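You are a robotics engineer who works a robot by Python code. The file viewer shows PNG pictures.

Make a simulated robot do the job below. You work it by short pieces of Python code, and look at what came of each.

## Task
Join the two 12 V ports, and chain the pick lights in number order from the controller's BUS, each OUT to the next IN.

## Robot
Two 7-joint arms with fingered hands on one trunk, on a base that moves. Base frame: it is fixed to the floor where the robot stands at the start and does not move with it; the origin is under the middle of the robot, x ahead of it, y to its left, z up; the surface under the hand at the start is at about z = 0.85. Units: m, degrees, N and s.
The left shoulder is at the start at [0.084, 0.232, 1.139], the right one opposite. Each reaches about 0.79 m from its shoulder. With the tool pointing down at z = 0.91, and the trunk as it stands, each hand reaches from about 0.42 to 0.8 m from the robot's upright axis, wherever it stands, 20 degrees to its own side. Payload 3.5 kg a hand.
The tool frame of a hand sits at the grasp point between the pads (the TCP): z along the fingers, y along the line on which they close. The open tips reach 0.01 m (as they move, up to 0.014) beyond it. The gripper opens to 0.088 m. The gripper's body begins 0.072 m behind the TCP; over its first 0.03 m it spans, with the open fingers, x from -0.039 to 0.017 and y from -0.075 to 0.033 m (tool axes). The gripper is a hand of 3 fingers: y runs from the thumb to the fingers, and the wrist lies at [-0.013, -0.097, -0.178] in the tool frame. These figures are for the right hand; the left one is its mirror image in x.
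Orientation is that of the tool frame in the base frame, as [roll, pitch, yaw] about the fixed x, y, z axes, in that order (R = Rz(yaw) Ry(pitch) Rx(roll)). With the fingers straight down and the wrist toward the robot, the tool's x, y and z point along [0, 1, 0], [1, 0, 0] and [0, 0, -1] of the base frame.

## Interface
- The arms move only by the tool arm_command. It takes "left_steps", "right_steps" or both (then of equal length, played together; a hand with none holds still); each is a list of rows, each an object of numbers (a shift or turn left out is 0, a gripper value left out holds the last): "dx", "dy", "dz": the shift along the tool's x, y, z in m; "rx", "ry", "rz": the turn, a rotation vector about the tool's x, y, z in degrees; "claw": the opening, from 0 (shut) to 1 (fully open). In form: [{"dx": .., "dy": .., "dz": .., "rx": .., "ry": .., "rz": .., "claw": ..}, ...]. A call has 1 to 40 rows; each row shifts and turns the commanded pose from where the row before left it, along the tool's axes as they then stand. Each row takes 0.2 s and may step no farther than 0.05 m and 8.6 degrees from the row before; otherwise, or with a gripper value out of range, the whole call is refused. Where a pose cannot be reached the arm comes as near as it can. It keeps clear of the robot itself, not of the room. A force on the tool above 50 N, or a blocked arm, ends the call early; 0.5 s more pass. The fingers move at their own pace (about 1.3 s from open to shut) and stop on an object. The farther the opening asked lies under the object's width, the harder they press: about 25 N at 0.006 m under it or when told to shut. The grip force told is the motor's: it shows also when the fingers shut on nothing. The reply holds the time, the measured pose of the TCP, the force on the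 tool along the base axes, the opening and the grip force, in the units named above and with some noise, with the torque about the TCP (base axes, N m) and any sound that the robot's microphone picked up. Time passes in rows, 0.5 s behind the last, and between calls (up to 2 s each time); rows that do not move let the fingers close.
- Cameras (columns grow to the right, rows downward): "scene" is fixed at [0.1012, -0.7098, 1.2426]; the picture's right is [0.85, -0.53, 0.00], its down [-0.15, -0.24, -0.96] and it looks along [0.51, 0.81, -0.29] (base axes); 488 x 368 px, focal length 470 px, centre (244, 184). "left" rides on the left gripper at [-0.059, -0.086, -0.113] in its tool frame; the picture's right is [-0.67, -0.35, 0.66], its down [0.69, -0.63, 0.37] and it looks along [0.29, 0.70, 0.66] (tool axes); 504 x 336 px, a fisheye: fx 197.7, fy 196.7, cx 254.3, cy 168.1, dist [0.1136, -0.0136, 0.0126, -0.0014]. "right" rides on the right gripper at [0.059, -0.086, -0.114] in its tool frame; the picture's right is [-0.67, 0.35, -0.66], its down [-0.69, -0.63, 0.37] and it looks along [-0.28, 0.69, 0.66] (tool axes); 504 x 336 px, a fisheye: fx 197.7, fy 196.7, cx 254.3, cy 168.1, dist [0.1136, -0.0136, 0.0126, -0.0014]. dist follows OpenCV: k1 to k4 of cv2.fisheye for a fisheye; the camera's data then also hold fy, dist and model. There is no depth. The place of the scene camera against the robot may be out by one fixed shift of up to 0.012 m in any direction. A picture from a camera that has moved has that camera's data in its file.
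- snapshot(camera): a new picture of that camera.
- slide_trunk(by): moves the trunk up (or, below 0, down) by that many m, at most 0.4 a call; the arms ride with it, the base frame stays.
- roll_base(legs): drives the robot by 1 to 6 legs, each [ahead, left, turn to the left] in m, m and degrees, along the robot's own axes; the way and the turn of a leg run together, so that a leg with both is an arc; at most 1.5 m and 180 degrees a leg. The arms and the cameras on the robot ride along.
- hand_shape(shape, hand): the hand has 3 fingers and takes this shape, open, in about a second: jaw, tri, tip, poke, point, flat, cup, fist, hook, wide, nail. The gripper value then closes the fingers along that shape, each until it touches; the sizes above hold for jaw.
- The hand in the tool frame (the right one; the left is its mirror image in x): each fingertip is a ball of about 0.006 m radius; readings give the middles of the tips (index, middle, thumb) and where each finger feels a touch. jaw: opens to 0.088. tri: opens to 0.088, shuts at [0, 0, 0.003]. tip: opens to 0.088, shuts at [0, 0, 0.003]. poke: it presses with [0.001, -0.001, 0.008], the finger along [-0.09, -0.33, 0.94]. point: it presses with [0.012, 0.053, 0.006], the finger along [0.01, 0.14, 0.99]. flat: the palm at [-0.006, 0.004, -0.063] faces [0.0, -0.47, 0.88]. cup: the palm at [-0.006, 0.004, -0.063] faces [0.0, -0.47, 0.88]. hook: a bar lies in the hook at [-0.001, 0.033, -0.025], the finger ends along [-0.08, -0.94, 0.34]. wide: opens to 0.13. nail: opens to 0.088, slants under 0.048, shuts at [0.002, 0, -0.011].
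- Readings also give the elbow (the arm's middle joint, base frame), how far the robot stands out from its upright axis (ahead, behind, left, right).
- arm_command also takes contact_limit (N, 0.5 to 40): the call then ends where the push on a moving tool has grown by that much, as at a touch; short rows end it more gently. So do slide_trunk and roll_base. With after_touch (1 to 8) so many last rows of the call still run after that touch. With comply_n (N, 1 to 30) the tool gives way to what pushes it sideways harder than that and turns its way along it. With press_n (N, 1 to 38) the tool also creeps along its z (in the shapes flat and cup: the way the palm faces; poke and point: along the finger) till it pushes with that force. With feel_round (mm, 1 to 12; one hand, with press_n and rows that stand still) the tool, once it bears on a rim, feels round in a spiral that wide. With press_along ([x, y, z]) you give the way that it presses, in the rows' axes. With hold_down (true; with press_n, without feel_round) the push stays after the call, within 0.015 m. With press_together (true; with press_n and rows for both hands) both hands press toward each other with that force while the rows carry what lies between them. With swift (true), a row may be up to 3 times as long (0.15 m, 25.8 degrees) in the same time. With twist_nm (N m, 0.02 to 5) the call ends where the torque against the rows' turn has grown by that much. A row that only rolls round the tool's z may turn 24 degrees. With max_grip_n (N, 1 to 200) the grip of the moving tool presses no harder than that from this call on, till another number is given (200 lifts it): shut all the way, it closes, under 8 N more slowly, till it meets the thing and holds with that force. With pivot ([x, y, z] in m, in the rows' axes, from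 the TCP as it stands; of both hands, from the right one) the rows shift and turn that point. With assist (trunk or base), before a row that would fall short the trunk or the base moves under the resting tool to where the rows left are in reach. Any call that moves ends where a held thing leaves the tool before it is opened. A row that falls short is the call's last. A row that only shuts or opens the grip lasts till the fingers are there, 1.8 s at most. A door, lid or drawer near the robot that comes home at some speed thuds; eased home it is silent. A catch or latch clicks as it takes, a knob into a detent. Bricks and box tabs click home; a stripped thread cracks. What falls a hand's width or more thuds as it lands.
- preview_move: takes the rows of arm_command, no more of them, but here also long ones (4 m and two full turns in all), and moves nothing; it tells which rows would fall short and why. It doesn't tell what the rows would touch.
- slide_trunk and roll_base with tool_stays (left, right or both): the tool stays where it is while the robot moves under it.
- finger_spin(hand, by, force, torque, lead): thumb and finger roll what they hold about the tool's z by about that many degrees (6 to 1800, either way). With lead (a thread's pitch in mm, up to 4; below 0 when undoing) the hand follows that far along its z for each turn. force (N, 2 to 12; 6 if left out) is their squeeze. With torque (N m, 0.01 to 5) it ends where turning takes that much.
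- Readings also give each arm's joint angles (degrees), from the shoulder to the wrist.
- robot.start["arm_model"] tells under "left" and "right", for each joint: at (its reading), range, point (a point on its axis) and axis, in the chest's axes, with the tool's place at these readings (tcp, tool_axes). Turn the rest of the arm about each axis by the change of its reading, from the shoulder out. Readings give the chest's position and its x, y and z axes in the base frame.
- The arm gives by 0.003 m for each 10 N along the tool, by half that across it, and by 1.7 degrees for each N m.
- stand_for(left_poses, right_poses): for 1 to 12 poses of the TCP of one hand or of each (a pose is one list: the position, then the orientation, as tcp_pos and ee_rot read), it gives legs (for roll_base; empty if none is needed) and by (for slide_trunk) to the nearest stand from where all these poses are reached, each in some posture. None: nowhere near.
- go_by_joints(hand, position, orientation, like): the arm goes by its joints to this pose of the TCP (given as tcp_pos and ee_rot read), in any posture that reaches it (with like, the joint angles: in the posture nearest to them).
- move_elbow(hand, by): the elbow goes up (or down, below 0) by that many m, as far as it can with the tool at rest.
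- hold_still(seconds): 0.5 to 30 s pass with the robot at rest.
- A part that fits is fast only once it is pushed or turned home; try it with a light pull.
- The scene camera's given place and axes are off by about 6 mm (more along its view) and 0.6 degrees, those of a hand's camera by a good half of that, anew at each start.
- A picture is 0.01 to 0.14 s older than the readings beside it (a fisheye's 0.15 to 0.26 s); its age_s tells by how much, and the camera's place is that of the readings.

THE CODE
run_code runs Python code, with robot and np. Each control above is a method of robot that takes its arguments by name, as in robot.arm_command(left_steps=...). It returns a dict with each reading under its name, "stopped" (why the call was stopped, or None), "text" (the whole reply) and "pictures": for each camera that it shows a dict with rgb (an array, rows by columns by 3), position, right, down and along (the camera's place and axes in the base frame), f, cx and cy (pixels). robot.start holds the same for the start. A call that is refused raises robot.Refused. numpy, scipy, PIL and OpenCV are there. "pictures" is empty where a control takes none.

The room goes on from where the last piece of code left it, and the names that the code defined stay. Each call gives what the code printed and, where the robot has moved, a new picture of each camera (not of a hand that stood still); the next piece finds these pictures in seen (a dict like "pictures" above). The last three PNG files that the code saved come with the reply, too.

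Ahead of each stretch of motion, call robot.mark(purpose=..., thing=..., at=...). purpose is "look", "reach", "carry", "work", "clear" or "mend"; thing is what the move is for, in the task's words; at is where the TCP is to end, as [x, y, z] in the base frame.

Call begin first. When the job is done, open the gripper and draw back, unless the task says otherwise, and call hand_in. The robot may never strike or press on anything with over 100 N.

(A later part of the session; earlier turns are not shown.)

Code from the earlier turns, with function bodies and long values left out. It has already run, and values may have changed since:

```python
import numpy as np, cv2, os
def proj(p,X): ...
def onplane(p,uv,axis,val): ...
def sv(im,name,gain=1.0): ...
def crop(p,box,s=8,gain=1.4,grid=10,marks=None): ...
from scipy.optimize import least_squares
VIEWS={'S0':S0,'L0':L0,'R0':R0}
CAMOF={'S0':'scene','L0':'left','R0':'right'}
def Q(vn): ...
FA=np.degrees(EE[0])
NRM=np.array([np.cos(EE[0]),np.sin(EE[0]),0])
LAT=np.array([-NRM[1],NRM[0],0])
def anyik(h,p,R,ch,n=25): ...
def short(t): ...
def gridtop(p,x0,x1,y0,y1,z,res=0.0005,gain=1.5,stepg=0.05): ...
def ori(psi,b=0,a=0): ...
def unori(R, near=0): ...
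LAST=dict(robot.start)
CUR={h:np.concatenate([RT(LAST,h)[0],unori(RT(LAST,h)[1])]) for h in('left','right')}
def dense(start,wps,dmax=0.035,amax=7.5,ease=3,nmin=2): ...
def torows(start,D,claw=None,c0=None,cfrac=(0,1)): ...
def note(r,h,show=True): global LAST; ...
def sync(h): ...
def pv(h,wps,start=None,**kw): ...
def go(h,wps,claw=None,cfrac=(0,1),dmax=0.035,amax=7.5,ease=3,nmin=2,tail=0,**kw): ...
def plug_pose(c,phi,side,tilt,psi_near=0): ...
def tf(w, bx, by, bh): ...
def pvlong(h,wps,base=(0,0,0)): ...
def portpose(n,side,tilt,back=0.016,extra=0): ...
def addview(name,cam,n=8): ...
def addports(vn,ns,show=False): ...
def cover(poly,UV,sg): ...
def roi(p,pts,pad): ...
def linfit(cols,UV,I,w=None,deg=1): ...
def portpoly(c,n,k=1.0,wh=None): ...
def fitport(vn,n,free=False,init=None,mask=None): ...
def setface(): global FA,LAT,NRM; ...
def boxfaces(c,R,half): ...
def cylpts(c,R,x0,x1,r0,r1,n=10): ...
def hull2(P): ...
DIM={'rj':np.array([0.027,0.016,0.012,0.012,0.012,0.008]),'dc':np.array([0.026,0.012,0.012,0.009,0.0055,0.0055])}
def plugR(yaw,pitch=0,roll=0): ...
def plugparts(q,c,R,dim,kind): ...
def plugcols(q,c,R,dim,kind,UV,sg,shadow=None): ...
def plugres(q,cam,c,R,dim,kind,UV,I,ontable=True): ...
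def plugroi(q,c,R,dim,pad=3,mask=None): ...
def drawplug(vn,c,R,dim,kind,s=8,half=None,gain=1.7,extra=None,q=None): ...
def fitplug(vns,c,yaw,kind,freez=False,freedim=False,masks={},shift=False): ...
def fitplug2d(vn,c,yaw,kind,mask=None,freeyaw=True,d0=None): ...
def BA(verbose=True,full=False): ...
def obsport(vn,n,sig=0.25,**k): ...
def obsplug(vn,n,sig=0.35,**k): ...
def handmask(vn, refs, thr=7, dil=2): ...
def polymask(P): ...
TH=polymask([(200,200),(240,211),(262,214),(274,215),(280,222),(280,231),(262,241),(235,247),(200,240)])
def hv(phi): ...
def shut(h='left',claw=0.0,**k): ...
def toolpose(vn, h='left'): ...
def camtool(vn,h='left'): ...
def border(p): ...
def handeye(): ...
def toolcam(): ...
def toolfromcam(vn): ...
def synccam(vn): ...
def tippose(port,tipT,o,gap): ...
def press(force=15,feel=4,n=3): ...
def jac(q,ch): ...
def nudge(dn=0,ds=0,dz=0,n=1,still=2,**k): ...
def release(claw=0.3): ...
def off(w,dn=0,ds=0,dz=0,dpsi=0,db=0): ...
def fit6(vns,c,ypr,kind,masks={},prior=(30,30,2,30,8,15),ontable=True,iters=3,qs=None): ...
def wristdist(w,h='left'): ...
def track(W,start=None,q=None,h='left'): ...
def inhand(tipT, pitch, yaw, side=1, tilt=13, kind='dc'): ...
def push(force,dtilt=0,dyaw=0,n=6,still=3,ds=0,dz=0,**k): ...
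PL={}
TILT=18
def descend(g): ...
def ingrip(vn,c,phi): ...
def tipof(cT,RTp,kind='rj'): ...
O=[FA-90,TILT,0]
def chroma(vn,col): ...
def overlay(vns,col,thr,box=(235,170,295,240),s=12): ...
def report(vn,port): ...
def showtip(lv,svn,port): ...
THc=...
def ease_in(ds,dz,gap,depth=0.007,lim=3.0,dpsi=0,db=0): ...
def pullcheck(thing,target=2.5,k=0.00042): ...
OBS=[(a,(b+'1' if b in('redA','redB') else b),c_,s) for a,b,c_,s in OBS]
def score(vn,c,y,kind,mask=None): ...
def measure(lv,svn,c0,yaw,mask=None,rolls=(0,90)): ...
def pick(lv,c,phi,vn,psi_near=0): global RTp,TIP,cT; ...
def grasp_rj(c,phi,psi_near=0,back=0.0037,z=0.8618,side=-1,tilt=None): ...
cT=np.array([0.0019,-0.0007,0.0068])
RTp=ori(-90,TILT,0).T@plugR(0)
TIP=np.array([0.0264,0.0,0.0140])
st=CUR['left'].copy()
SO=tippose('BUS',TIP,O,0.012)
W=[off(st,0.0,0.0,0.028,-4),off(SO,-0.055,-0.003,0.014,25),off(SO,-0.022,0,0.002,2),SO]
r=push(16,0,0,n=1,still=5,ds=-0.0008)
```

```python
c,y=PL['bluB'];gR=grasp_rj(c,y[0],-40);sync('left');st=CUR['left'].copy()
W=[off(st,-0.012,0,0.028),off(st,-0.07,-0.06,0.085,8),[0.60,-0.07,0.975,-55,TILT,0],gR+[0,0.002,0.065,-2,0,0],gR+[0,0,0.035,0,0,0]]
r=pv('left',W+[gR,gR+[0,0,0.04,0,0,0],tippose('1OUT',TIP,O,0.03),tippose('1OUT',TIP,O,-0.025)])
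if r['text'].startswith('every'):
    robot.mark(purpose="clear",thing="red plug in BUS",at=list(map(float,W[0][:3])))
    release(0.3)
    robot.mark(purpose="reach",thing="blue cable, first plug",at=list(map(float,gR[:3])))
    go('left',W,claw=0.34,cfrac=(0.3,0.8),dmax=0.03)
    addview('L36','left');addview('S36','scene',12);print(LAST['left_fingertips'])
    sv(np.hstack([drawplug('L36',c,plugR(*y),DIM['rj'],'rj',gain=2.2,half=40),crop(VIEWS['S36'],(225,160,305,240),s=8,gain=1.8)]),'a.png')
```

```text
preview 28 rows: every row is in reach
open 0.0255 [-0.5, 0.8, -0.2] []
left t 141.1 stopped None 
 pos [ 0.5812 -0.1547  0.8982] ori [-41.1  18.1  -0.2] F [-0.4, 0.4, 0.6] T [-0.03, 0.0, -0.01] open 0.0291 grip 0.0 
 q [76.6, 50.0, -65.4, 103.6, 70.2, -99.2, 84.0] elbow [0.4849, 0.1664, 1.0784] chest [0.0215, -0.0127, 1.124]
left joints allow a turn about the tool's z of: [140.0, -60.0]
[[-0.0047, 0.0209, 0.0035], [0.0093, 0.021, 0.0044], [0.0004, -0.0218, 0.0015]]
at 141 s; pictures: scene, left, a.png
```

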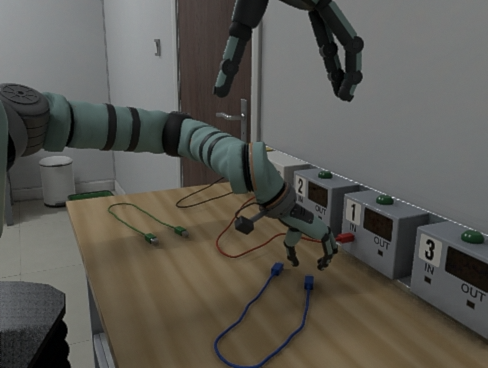

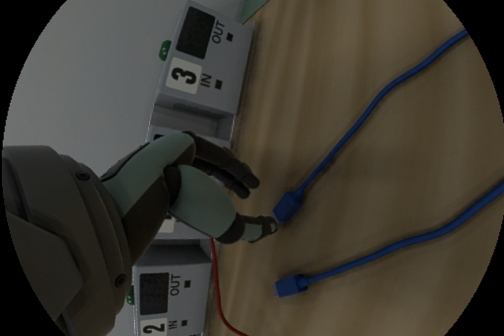

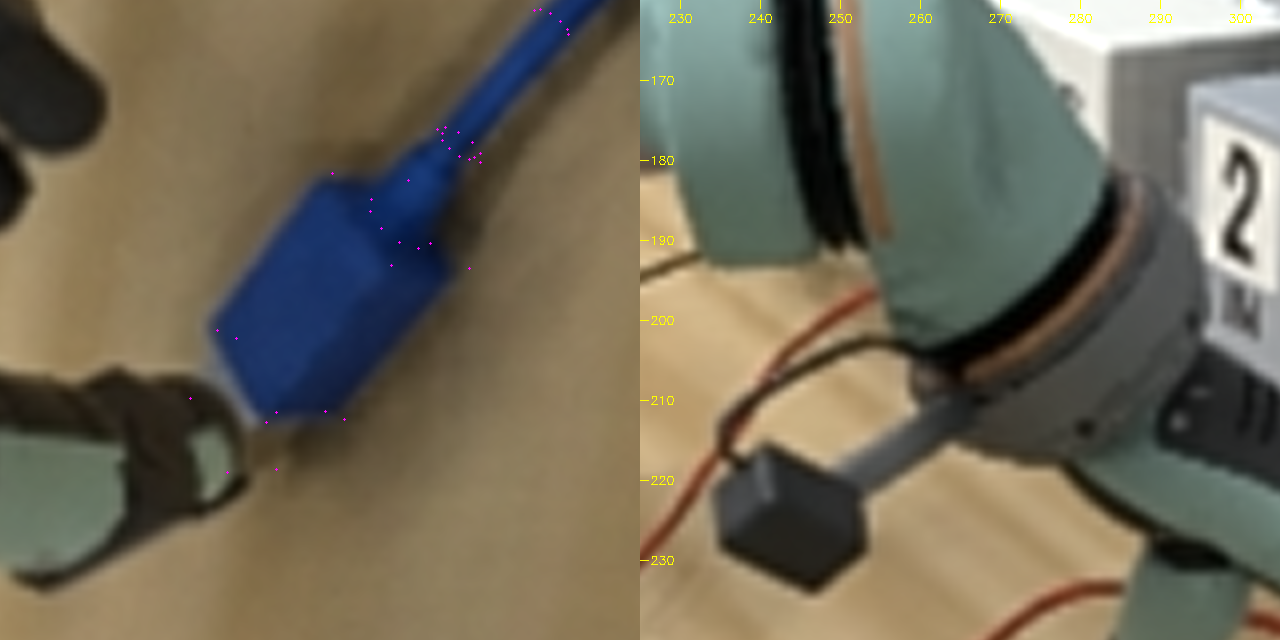

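```python
for n in('3IN','3OUT','2OUT','2IN'): obsport('L36',n)
obsplug('L36','bluB',mask=TH);obsplug('S36','bluB')
CC,DD,PTS,EE=BA();setface();HE=handeye();print(PTS['bluB'].round(4),np.round(DD['L36'][:3]*1e3,1))
def pick(lv,c,phi,vn,psi_near=0):
    global cT,RTp,TIP
    synccam(lv);g=grasp_rj(c,phi,psi_near,z=0.8622);descend(g)
    assert abs(LAST['left_tcp_pos'][2]-g[2])<0.003 and np.linalg.norm(np.array(LAST['left_tcp_pos'][:2])-g[:2])<0.004
    shut();addview(vn,'left');ft=np.array(LAST['left_fingertips'])
    cT,RTp=ingrip(vn,c,phi);print('from table',cT.round(4),tipof(cT,RTp).round(4));sync('left')
    return LAST['left_finger_force']>22 and 0.019<(ft[0,1]+ft[1,1])/2-ft[2,1]<0.027 and ft[0,0]>-0.0075
ok=pick('L36',PTS['bluB'],48.2,'L37',-40);print(ok)
def contour(vn,col,box,s,thr=0.25):
    ch=chroma(vn,col);jj,ii=np.meshgrid(np.arange((box[2]-box[0])*s),np.arange((box[3]-box[1])*s))
    m=cv2.remap(ch.astype(np.float32),(box[0]+jj/s).astype(np.float32),(box[1]+ii/s).astype(np.float32),cv2.INTER_CUBIC)>thr
    return cv2.findContours(m.astype(np.uint8),cv2.RETR_EXTERNAL,cv2.CHAIN_APPROX_NONE)[0]
def side(vns,box=(230,175,280,248),s=10,gain=2.6):
    ims=[]
    for vn in vns:
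        im=crop(VIEWS[vn],box,s=s,gain=gain,grid=10)
        for x in range(240,280,10):
            for y in range(180,248,10): cv2.circle(im,((x-box[0])*s,(y-box[1])*s),1,(255,255,0),-1)
        ims.append(im)
    return np.hstack(ims)
sv(side(['L32','L37']),'a.png')
```

```text
L36 3IN [218.1  84.1] off [-0.68  0.27] rms 2.1
L36 3OUT [229.3  36.7] off [-0.65  0.42] rms 1.8
L36 2OUT [187.  283.6] off [-0.67 -0.18] rms 2.2
L36 2IN [183.8 322.6] off [-0.66 -0.05] rms 2.0
L36 bluB [287.2 206.6] off [-0.64  0.1 ] yaw 48.4 rms 3.3
S36 bluB [308.5 282.5] off [-0.33  0.13] yaw 48.3 rms 3.5
cost 44.4 428 {'scene': ([-8.9, -6.4, -8.3], [0.2, 0.71, -0.37]), 'left': ([3.7, 0.4, -4.9], [-0.01, 0.47, -0.05]), 'right': ([0.3, -1.4, 1.5], [0.09, -0.25, -0.09])}
face -7.53 [0.7289 0.9018 0.8564] {'SUP': [0.7852, 0.3773, 0.9018], 'C12': [0.7706, 0.2678, 0.9019], 'BUS': [0.7603, 0.1886, 0.9018], '2IN': [0.7443, 0.0695, 0.9018], '2OUT': [0.734, -0.0096, 0.9018], '1IN': [0.7195, -0.1187, 0.9018], '1OUT': [0.7091, -0.1978, 0.9018], '3IN': [0.6947, -0.3068, 0.9019], '3OUT': [0.6843, -0.3861, 0.9018]}
[('S0', 'known', [1.2, 0.5])]
hand-eye [-0.0624 -0.0907 -0.1147] [0.0009 0.001  0.0008] [0.07 0.07 0.11]
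[ 0.5866 -0.1523  0.8564] [ 0.4 -0.  -0.2]
left t 143.2 stopped None 
 pos [ 0.5847 -0.1542  0.861 ] ori [-41.6  18.1  -0.2] F [0.3, -0.5, 0.2] T [-0.01, -0.03, 0.02] open 0.0291 grip 0.0 
 q [73.1, 48.5, -66.6, 100.9, 64.2, -94.4, 81.9] elbow [0.4803, 0.1629, 1.0609] chest [0.0212, -0.0126, 1.124]
left_touch: [[-0.0075, 0.022, 0.0103], -, -] |left joints allow a turn about the tool's z of: [130.0, -60.0]
left t 144.5 stopped None 
 pos [ 0.585  -0.1557  0.8613] ori [-41.6  18.    0. ] F [1.4, 0.5, 4.0] T [-0.01, -0.02, -0.05] open 0.0099 grip 25.4 
 q [73.3, 48.4, -66.5, 100.6, 64.8, -94.4, 81.6] elbow [0.4853, 0.1669, 1.0602] chest [0.0212, -0.0127, 1.124]
left_mean force: [0.66, -0.56, 2.91] |left_touch: [[-0.0063, 0.0067, 0.0063], [0.009, 0.0052, 0.0031], [-0.0001, -0.0102, 0.0031]] |left joints allow a turn about the tool's z of: [130.0, -60.0]
[[-0.0046, 0.0092, 0.0035], [0.0089, 0.0094, 0.003], [-0.0003, -0.0154, 0.0022]]
from table [ 0.0017 -0.0015  0.0071] [ 0.0259 -0.0015  0.0149]
True
at 145 s; pictures: scene, left, a.png
```

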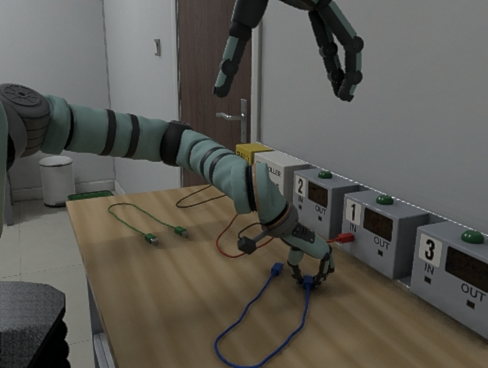

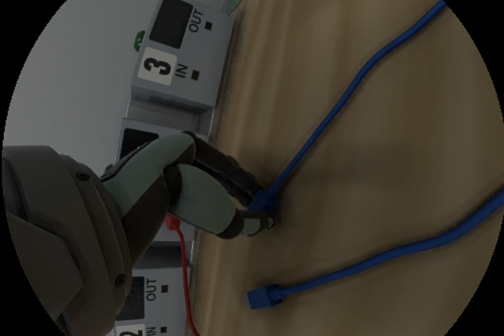

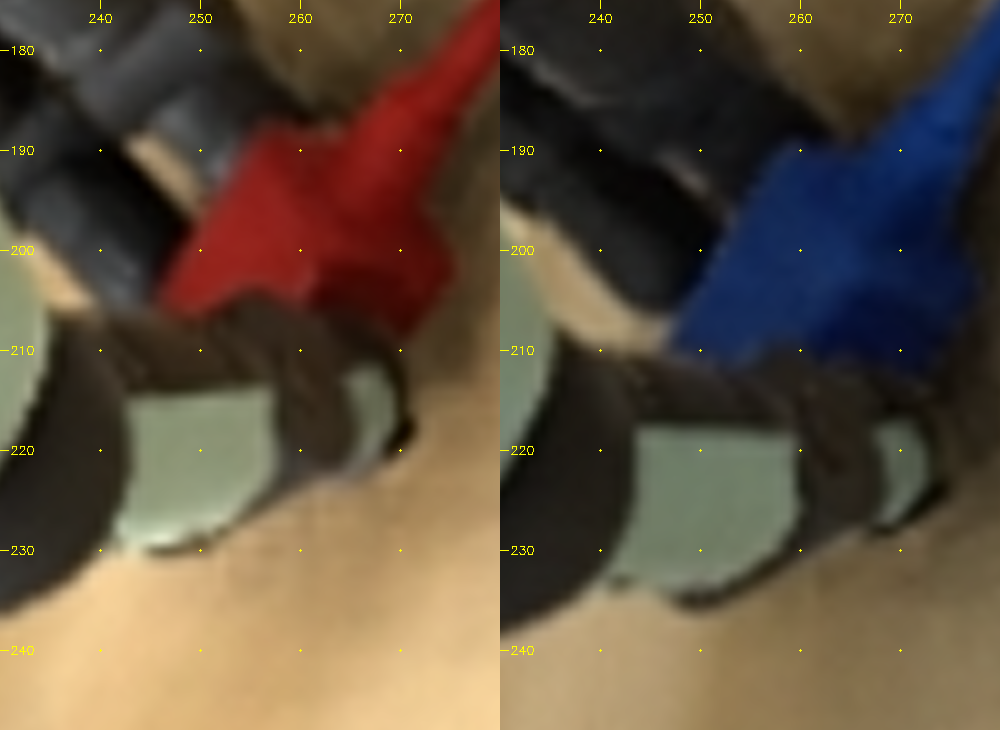

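```python
TIP=np.array([0.0262,-0.0025,0.0142]);O=[FA-90,TILT,0];sync('left');st=CUR['left'].copy()
SO=tippose('1OUT',TIP,O,0.013)
W=[off(st,0.004,-0.002,0.026,-6),off(SO,-0.045,0.003,0.006,14),off(SO,-0.02,0,0.0,1),SO]
r=pv('left',W+[tippose('1OUT',TIP,O,-0.025)])
if r['text'].startswith('every'):
    robot.mark(purpose="carry",thing="blue cable, first plug, to light 1's OUT",at=list(map(float,tippose('1OUT',TIP,O,0)[:3])))
    go('left',W,dmax=0.016)
    addview('L38','left',12);addview('S38','scene',12);print(LAST['left_fingertips'])
    THd=cv2.dilate(THc.astype(np.uint8),np.ones((7,3),np.uint8))>0
    obsport('L38','1OUT',mask=THd);obsport('L38','3OUT',0.4);obsport('L38','2OUT',0.4) if proj(Q('L38'),PTS['2OUT'])[1]<325 else None
    CC,DD,PTS,EE=BA(False);setface()
    report('L38','1OUT');sv(showtip('L38','S38','1OUT'),'b.png')
    sv(side(['L33','L37','L38']),'a.png')
```

```text
preview 12 rows: every row is in reach
left t 147.4 stopped None 
 pos [ 0.6688 -0.1937  0.9071] ori [-97.6  17.7  -0.1] F [-0.3, -0.6, -0.2] T [0.01, -0.02, 0.01] open 0.0078 grip 17.3 
 q [75.7, 47.3, -54.6, 69.0, 102.7, -62.7, -25.4] elbow [0.4845, 0.154, 1.0713] chest [0.0218, -0.0128, 1.124]
left_touch: [[-0.0046, 0.0056, 0.0034], [0.0095, 0.0043, 0.0034], [-0.001, -0.0097, 0.0027]] |left joints allow a turn about the tool's z of: [40.0, -170.0]
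[[-0.0049, 0.0096, 0.0039], [0.0102, 0.008, 0.0032], [-0.0009, -0.0132, 0.0015]]
L38 1OUT [240.9 233.9] off [-0.24  1.11] rms 1.6
L38 3OUT [204.6 132. ] off [-0.35  0.65] rms 1.7
tip-port n,s,z mm: cam [-12.2   1.1   0.5] reading [-11.4   1.   -0.3] [-97.6  17.6  -0.1]
at 147 s; pictures: scene, left, b.png, a.png
```

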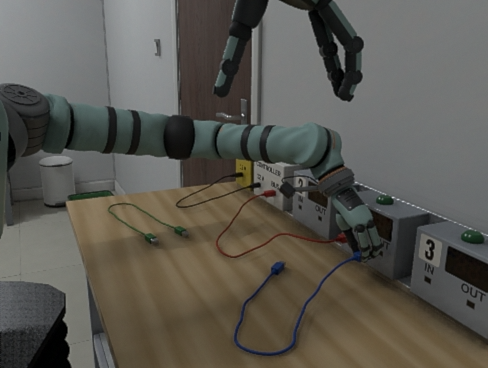

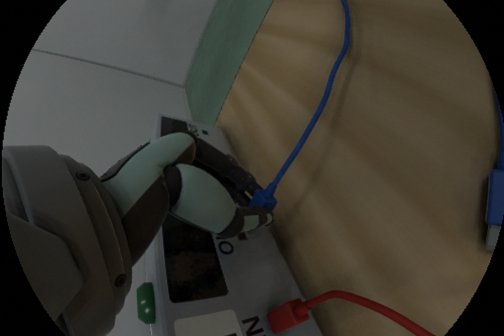

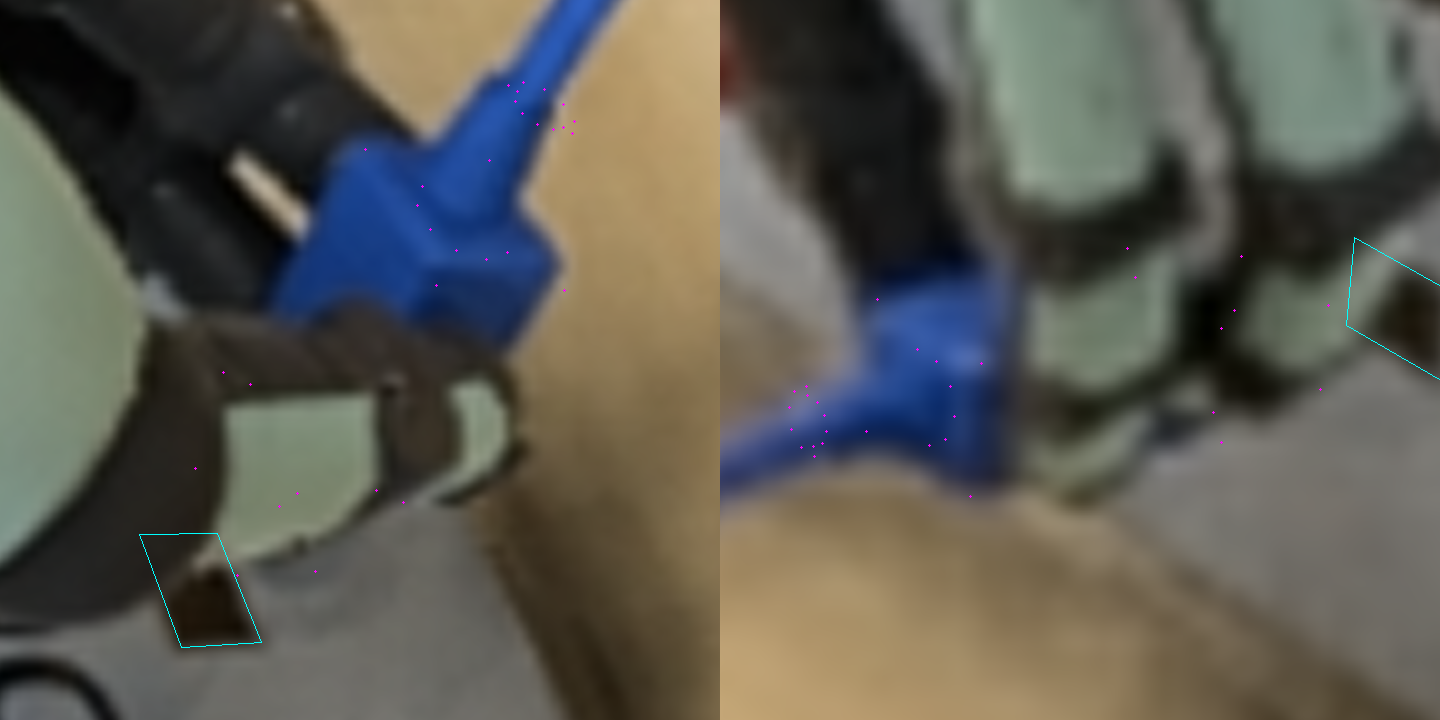

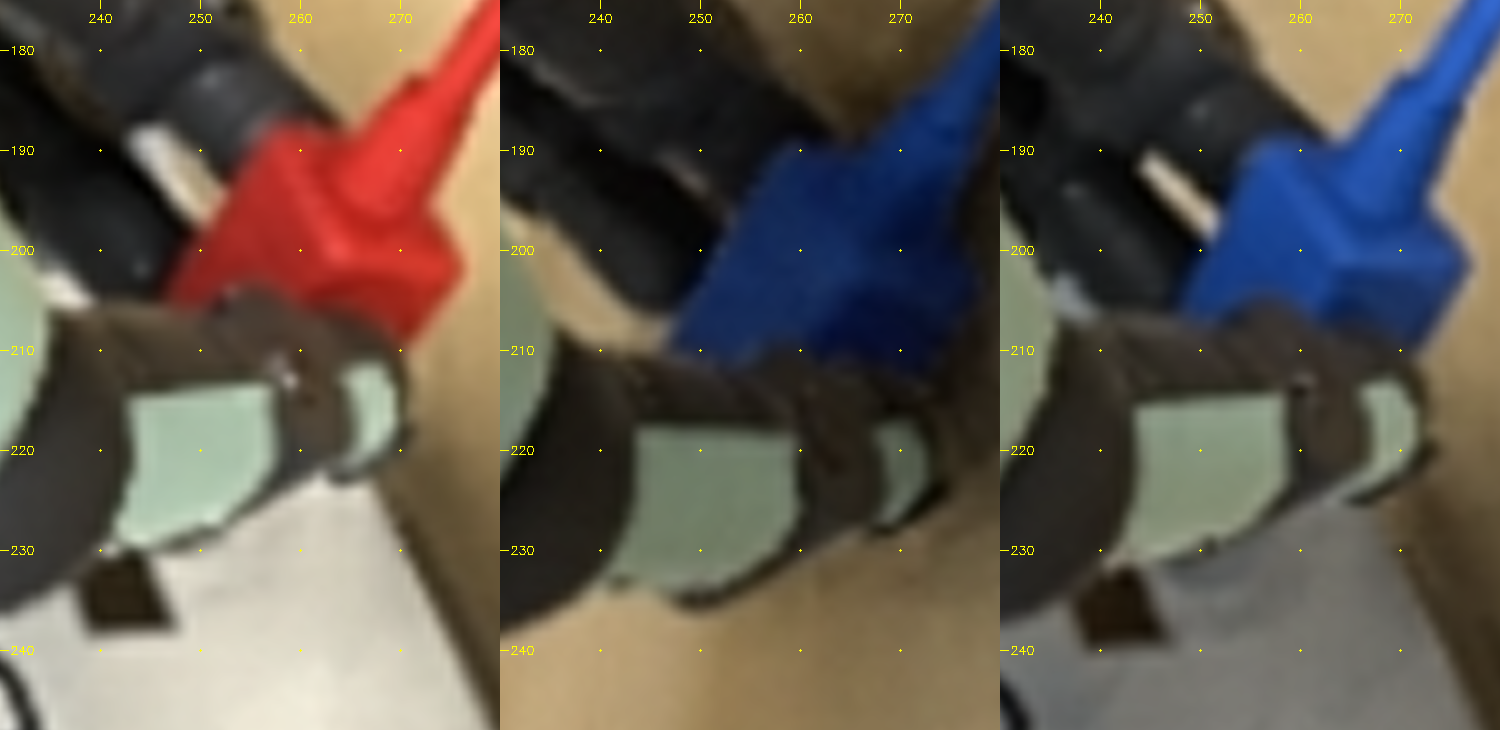

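```python
addview('L38b','left',30);VIEWS['L38']['rgbf']=VIEWS['L38b']['rgbf'];del VIEWS['L38b'],CAMOF['L38b']
addview('S38','scene',30)
def stretch(p,box,s,lo,hi,grid=5):
    q=dict(p);q['rgbf']=(p['rgbf']-lo)*255/(hi-lo);return crop(q,box,s=s,gain=1,grid=grid)
sv(np.hstack([stretch(VIEWS['L38'],(234,214,270,246),20,20,75),stretch(VIEWS['S38'],(348,240,388,272),20,0,130)]),'a.png')
```

```text
at 147 s; pictures: a.png
```

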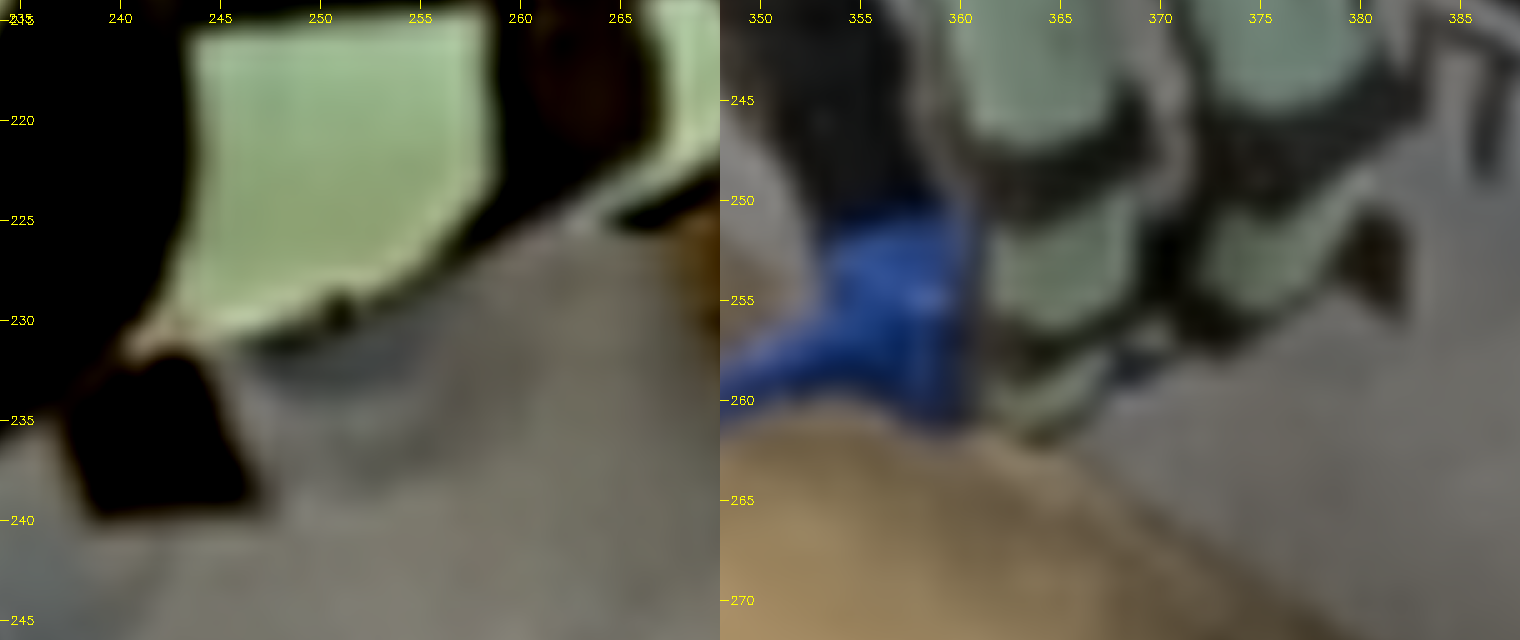

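```python
R0T=ori(-90,TILT,0).T@plugR(0)
def pnp(pts,fts,verbose=True):
    L,W,H,tl,tw,th=DIM['rj'];rr=0.0004;tq=toolcam()
    M={'tl':(-L/2+rr,W/2-rr,H/2-rr),'bl':(-L/2+rr,W/2-rr,-H/2+rr),'tr':(-L/2+rr,-W/2+rr,H/2-rr),'boot':(-L/2-0.011,0,0),'tipbl':(L/2+tl,tw/2-0.0002,-th/2+0.0002)}
    fts=np.array(fts)
    def pose(x): return x[:3]*1e-3,R0T@plugR(x[3],x[4],x[5])
    def f(x):
        c,R=pose(x);r=[(proj(tq,c+R@np.array(M[k]))-np.array(uv))/(0.8 if k in('boot','tr') else 0.5) for k,uv in pts.items()]
        yc=((fts[0,1]+fts[1,1])/2+fts[2,1])/2;yawf=np.degrees(np.arctan2(fts[0,1]-fts[1,1],0.0135))
        return np.concatenate(r+[[(c[1]-yc)/0.0007,(x[3]-yawf)/4,x[4]/6,x[5]/5]])
    s=least_squares(f,[2,-1,7,0,0,0]);c,R=pose(s.x);t=tipof(c,R)
    if verbose: print('centre',s.x[:3].round(1),'yaw(left+),pitch(down+),roll',s.x[3:].round(1),'tip',(t*1e3).round(1),'res',np.abs(s.fun).max().round(1))
    return c,R,t
pnp({'tl':(261.2,204.2),'bl':(274,204.3),'tr':(255.5,190.5),'boot':(271.5,186.5),'tipbl':(250.6,232.4)},VIEWS['L21']['state']['left_fingertips'])
pnp({'tl':(261.3,204),'bl':(274.5,204.5),'tr':(256,190.5),'boot':(273.3,187),'tipbl':(249.7,230.6)},VIEWS['L23']['state']['left_fingertips'])
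pnp({'tl':(264,201.3),'bl':(276.3,202),'tr':(257.5,187.5),'boot':(274,184.5),'tipbl':(251.3,230.0)},VIEWS['L33']['state']['left_fingertips'])
cT,RTp,t=pnp({'tl':(263.5,201.5),'bl':(276.8,201.3),'tr':(256.5,188.5),'boot':(273,184),'tipbl':(254.3,233.5)},VIEWS['L38']['state']['left_fingertips'])
TIP=t;report('L38','1OUT');sv(showtip('L38','S38','1OUT'),'b.png')
```

```text
centre [ 4.2 -1.1  6.7] yaw(left+),pitch(down+),roll [0.1 0.9 1.6] tip [28.2 -1.1 15. ] res 1.6
centre [ 3.3 -1.1  5.9] yaw(left+),pitch(down+),roll [-3.3  0.4  2.3] tip [27.3  0.3 13.9] res 1.9
centre [ 0.9 -1.4  5.2] yaw(left+),pitch(down+),roll [-0.9 -0.4  0.8] tip [25.1 -1.  12.9] res 1.6
centre [ 1.3 -2.7  5.9] yaw(left+),pitch(down+),roll [5.3 1.5 1.2] tip [25.1 -5.  14.3] res 1.3
tip-port n,s,z mm: cam [-13.3   3.6   0.1] reading [-12.4   3.6  -0.8] [-97.6  17.6  -0.1]
at 147 s; pictures: b.png
```

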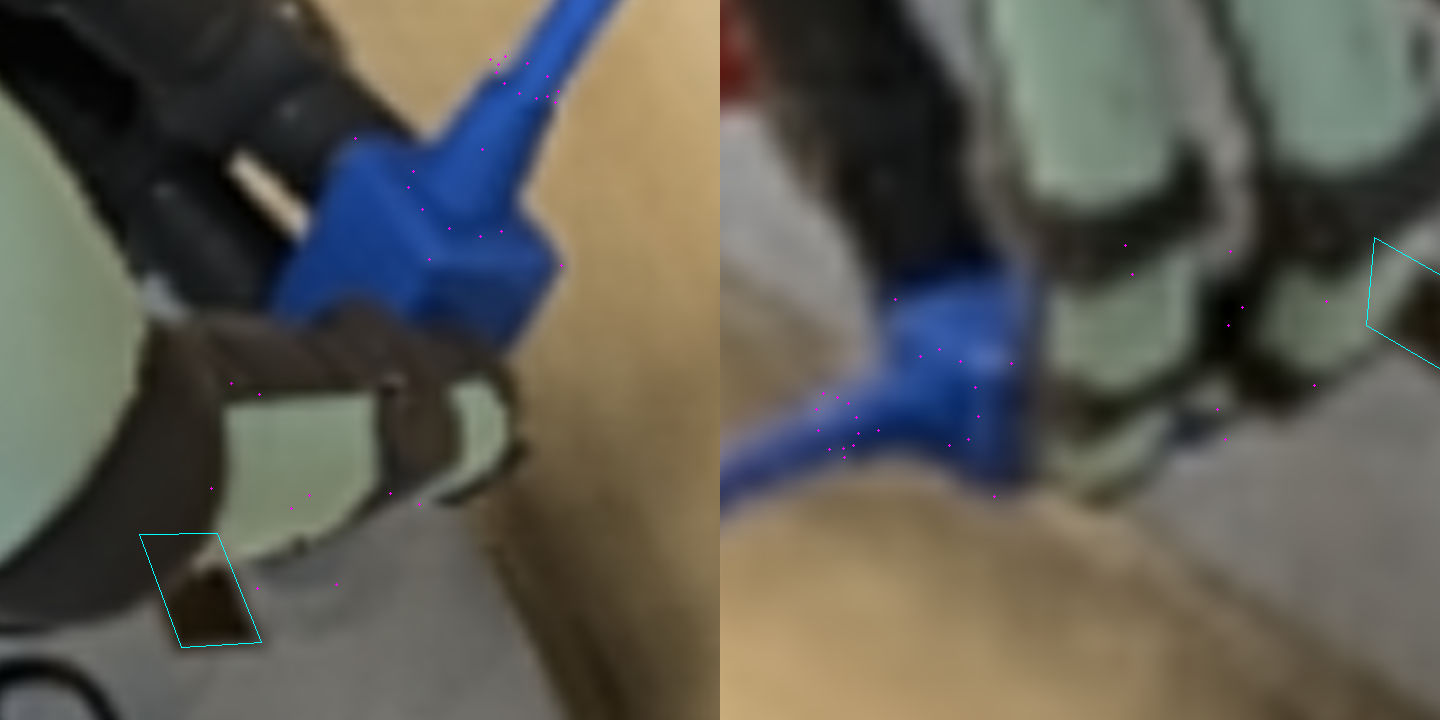

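```python
def enter(vn,port,tip,yaw=0,pitch=0,dz=0.0006,ds=0,depth=0.004,lim=3.0):
    st=synccam(vn).copy();o=[FA-90-yaw,TILT+pitch,0];o[0]+=360*round((st[3]-o[0])/360)
    W=[off(tippose(port,tip,o,g),0,ds,dz) for g in(0.003,-depth)]
    rows=torows(st,dense(st,W,0.002,1.2,1));p0=np.array(LAST['left_tcp_pos'])
    r=robot.arm_command(left_steps=rows,contact_limit=lim);note(r,'left',False);sync('left');F=np.array(r['left_wrist_force'])
    d=CUR['left'][:3]+ori(*CUR['left'][3:])@tip-PTS[port]
    print('t',r['time_s'],'stop',(r['stopped'] or '')[:18],'of',len(rows),'tip',np.round(np.array([d@NRM,d@LAT,d[2]])*1e3,1),'F',np.round([F@NRM,F@LAT,F[2]],1),'grip',r['left_finger_force'],r['left_fingertips'],[l for l in r['text'].split('\n') if 'heard' in l or 'reach' in l]);return r
robot.mark(purpose="work",thing="press the blue plug into light 1's OUT",at=list(map(float,tippose('1OUT',TIP,O,-0.012)[:3])))
enter('L38','1OUT',TIP,yaw=4.8,pitch=1.0)
r=push(17,0,0,n=1,still=13)
addview('L39','left');addview('S39','scene',12);report('L39','1OUT');print(LAST['left_finger_force']);sv(showtip('L39','S39','1OUT'),'b.png')
```

```text
t 150.1 stop stopped in row 9 ( of 9 tip [ 2.1 -0.8  0.6] F [-3.2 -0.9 -0.7] grip 24.7 [[-0.0032, 0.0091, 0.0046], [0.0113, 0.0085, 0.0028], [-0.002, -0.013, 0.0023]] []
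t 153.4 stop None F n,s,z [-10.6   0.8  -1.6] T n,s,z [0.   0.04 0.07] moved n,s,z mm [11.8  0.5  0.6] TCP to face 0.0148 [-102.6   19.     0.2] [[-0.0059, 0.0093, 0.0037], [0.0095, 0.0083, 0.003], [-0.0009, -0.014, 0.0014]] ['heard: snap']
tip-port n,s,z mm: cam [12.9  0.5  1.2] reading [13.9 -0.2  1.1] [-1.025e+02  1.900e+01  1.000e-01]
24.6
at 153 s; pictures: scene, left, b.png
```

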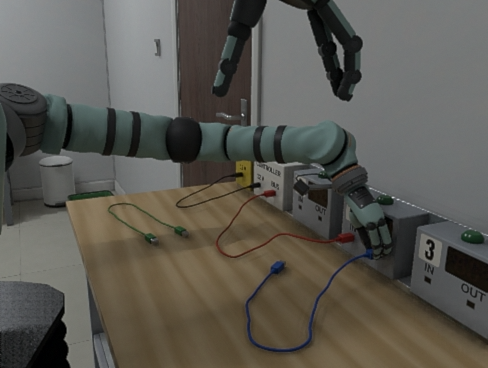

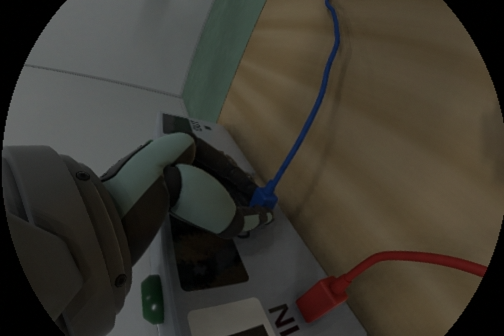

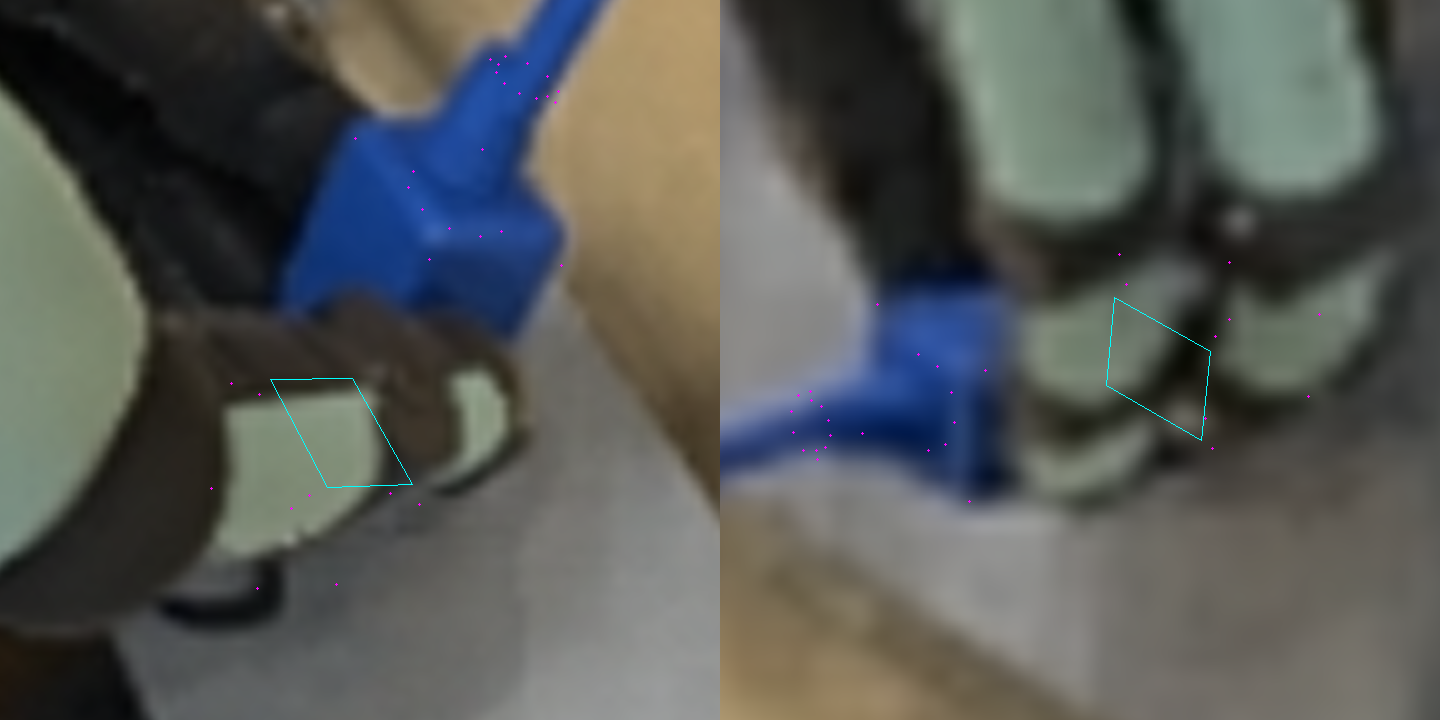

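```python
fp=pullcheck("the blue plug in light 1's OUT",k=0.00046)
addview('S40','scene',16)
c0=onplane(Q('S40'),(279,266.5),2,0.8565);c,y=fit6(['S40'],c0,[25,0,0],'rj',prior=(30,30,0.1,30,0.5,0.5));print(c.round(4),y.round(1));PL['bluA']=(c,y)
gR=grasp_rj(c,y[0],-40);sync('left');st=CUR['left'].copy()
W=[off(st,-0.012,0,0.028),off(st,-0.07,0.03,0.065,12),gR+[0,0.0,0.065,-2,0,0],gR+[0,0,0.035,0,0,0]]
r=pv('left',W+[gR,gR+[0,0,0.06,0,0,0],tippose('2IN',TIP,O,0.05)+np.array([0,0,0.04,0,0,0]),tippose('2IN',TIP,O,-0.025)])
if fp>1.4 and r['text'].startswith('every'):
    robot.mark(purpose="clear",thing="blue plug in light 1's OUT",at=list(map(float,W[0][:3])))
    release(0.3)
    robot.mark(purpose="reach",thing="blue cable, second plug",at=list(map(float,gR[:3])))
    go('left',W,claw=0.32,cfrac=(0.3,0.8),dmax=0.025)
    addview('L41','left');addview('S41','scene',12);print(LAST['left_fingertips'])
    sv(np.hstack([drawplug('L41',c,plugR(*y),DIM['rj'],'rj',gain=2.2,half=40),crop(VIEWS['S41'],(320,210,400,290),s=8,gain=1.8)]),'a.png')
```

```text
t 155.0 stop None F n,s,z [ 1.5  1.1 -0.7] now 1.7 TCP to face 0.0174 s -0.1048 z 0.9085 []
[ 0.5742 -0.0767  0.8565] [29.8 -0.  -0.1]
preview 21 rows: every row is in reach
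open 0.0269 [-0.2, -0.1, -0.2] []
left t 159.4 stopped None 
 pos [ 0.5688 -0.0765  0.8959] ori [-60.3  18.1   0.4] F [-0.5, 0.9, 0.6] T [0.0, 0.0, -0.02] open 0.0283 grip 0.0 
 q [68.3, 69.8, -62.8, 118.8, 67.1, -76.0, 58.4] elbow [0.4682, 0.2705, 1.1018] chest [0.0216, -0.0118, 1.1245]
left joints allow a turn about the tool's z of: [280.0, -70.0]
[[-0.0054, 0.0205, 0.0027], [0.0096, 0.0204, 0.0025], [0.0001, -0.0212, 0.0017]]
at 159 s; pictures: scene, left, a.png
```

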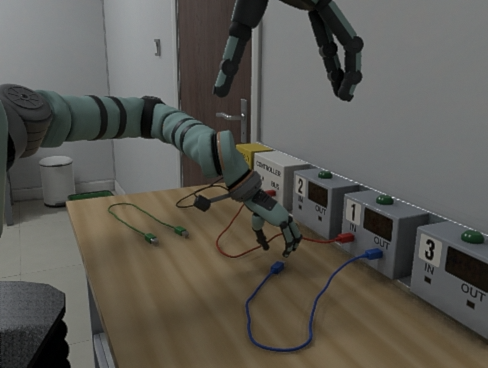

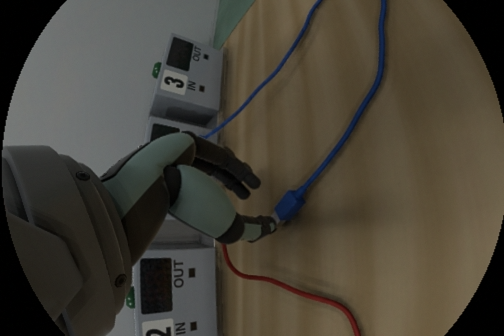

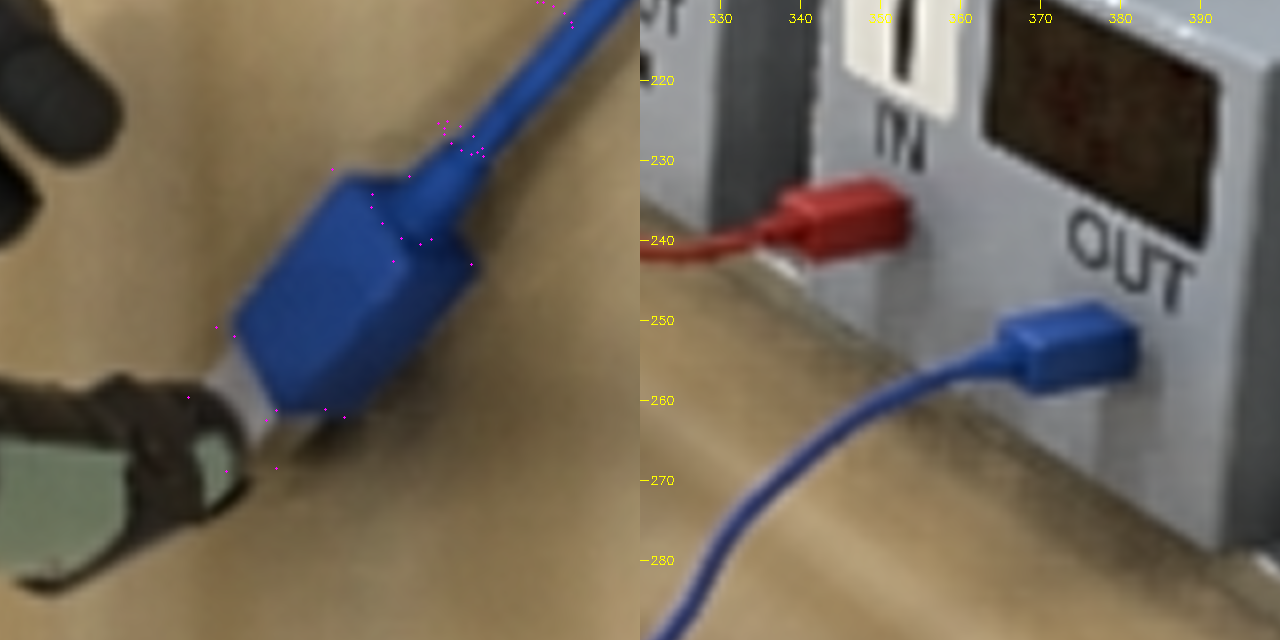

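```python
OBS=[(a,(b+'1' if b=='bluB' else b),c_,s) for a,b,c_,s in OBS];PTS['bluB1']=PTS.pop('bluB')
for n in('3IN','3OUT','2OUT','2IN'): obsport('L41',n)
CC,DD,PTS,EE=BA(False);setface()
out=measure('L41','S41',PL['bluA'][0],30,TH,rolls=(0,));c,y=out[0]
ok=pick('L41',c,y[0],'L42',-60);print(ok)
if ok:
    ft=np.array(LAST['left_fingertips']);TIP=np.array([0.0255,((ft[0,1]+ft[1,1])/2+ft[2,1])/2*0.7,0.0138]);RTp=R0T;st=CUR['left'].copy()
    SO=tippose('2IN',TIP,O,0.013)
    W=[off(st,-0.002,0.0,0.035,-3),off(st,0.02,0.05,0.10,-15),off(SO,-0.06,-0.02,0.04,6),off(SO,-0.022,0,0.002,0),SO]
    r=pv('left',W+[tippose('2IN',TIP,O,-0.025)])
    if r['text'].startswith('every'):
        robot.mark(purpose="carry",thing="blue cable, second plug, to light 2's IN",at=list(map(float,tippose('2IN',TIP,O,0)[:3])))
        go('left',W,dmax=0.02)
        addview('L43','left',24);addview('S43','scene',12);print(LAST['left_fingertips'])
        obsport('L43','2IN',mask=THd);CC,DD,PTS,EE=BA(False);setface()
        report('L43','2IN');sv(showtip('L43','S43','2IN'),'b.png')
        sv(np.hstack([side(['L43'],box=(232,174,282,244)),stretch(VIEWS['L43'],(234,212,270,247),20,20,85)]),'a.png')
```

```text
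L41 3IN [201.4  88.2] off [0.95 0.29] rms 1.7
L41 3OUT [205.6  56.3] off [0.88 0.36] rms 2.4
L41 2OUT [191.5 272.3] off [1.09 0.02] rms 2.2
L41 2IN [193.1 325.7] off [1.04 0.22] rms 2.5
roll 0 [ 0.5739 -0.0768  0.8562] [28.  -1.1 -2.7] 4.36 5.12
left t 161.3 stopped None 
 pos [ 0.5719 -0.0803  0.8622] ori [-62.1  18.2   0. ] F [0.7, -0.2, 2.8] T [-0.07, -0.01, 0.02] open 0.0284 grip 0.0 
 q [64.3, 67.5, -63.7, 116.4, 60.8, -71.5, 56.1] elbow [0.4674, 0.2726, 1.0819] chest [0.0216, -0.0119, 1.1245]
left_touch: [[-0.009, 0.0199, 0.0094], -, -] |left joints allow a turn about the tool's z of: [270.0, -70.0]
left t 162.6 stopped None 
 pos [ 0.5696 -0.0808  0.863 ] ori [-61.8  18.2  -0.3] F [0.4, -1.5, 4.2] T [-0.07, -0.05, -0.01] open 0.0108 grip 24.9 
 q [64.3, 67.4, -63.7, 116.4, 60.6, -71.4, 56.2] elbow [0.4674, 0.2726, 1.0819] chest [0.0211, -0.0122, 1.1245]
left_mean force: [0.86, -1.23, 4.18] |left_touch: [[-0.0051, 0.0072, 0.007], [0.0097, 0.0057, 0.0033], [-0.0006, -0.0108, 0.0019]] |left joints allow a turn about the tool's z of: [270.0, -70.0]
[[-0.0046, 0.0095, 0.004], [0.009, 0.0099, 0.0029], [-0.0002, -0.0153, 0.0028]]
from table [ 0.0039 -0.0029  0.007 ] [ 0.0281 -0.0028  0.0149]
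True
preview 13 rows: every row is in reach
left t 167.3 stopped None 
 pos [0.7068 0.0733 0.9047] ori [-97.7  17.7   0.2] F [0.3, 0.0, -0.5] T [0.01, 0.01, 0.01] open 0.0091 grip 17.6 
 q [56.7, 81.6, -51.1, 78.7, 135.1, -60.7, -59.2] elbow [0.4386, 0.3371, 1.1147] chest [0.0208, -0.0106, 1.1255]
left_touch: [[-0.0058, 0.0063, 0.0042], [0.0087, 0.0073, 0.0022], [0.0011, -0.0108, 0.0026]] |left joints allow a turn about the tool's z of: [190.0, -30.0]
[[-0.0046, 0.0095, 0.004], [0.009, 0.0099, 0.0029], [0.0024, -0.0137, 0.0026]]
L43 2IN [240.3 232. ] off [0.75 1.45] rms 1.3
tip-port n,s,z mm: cam [-9.7  0.5 -1.7] reading [-9.4  0.5 -2.4] [-97.7  17.7   0.1]
at 167 s; pictures: scene, left, b.png, a.png
```

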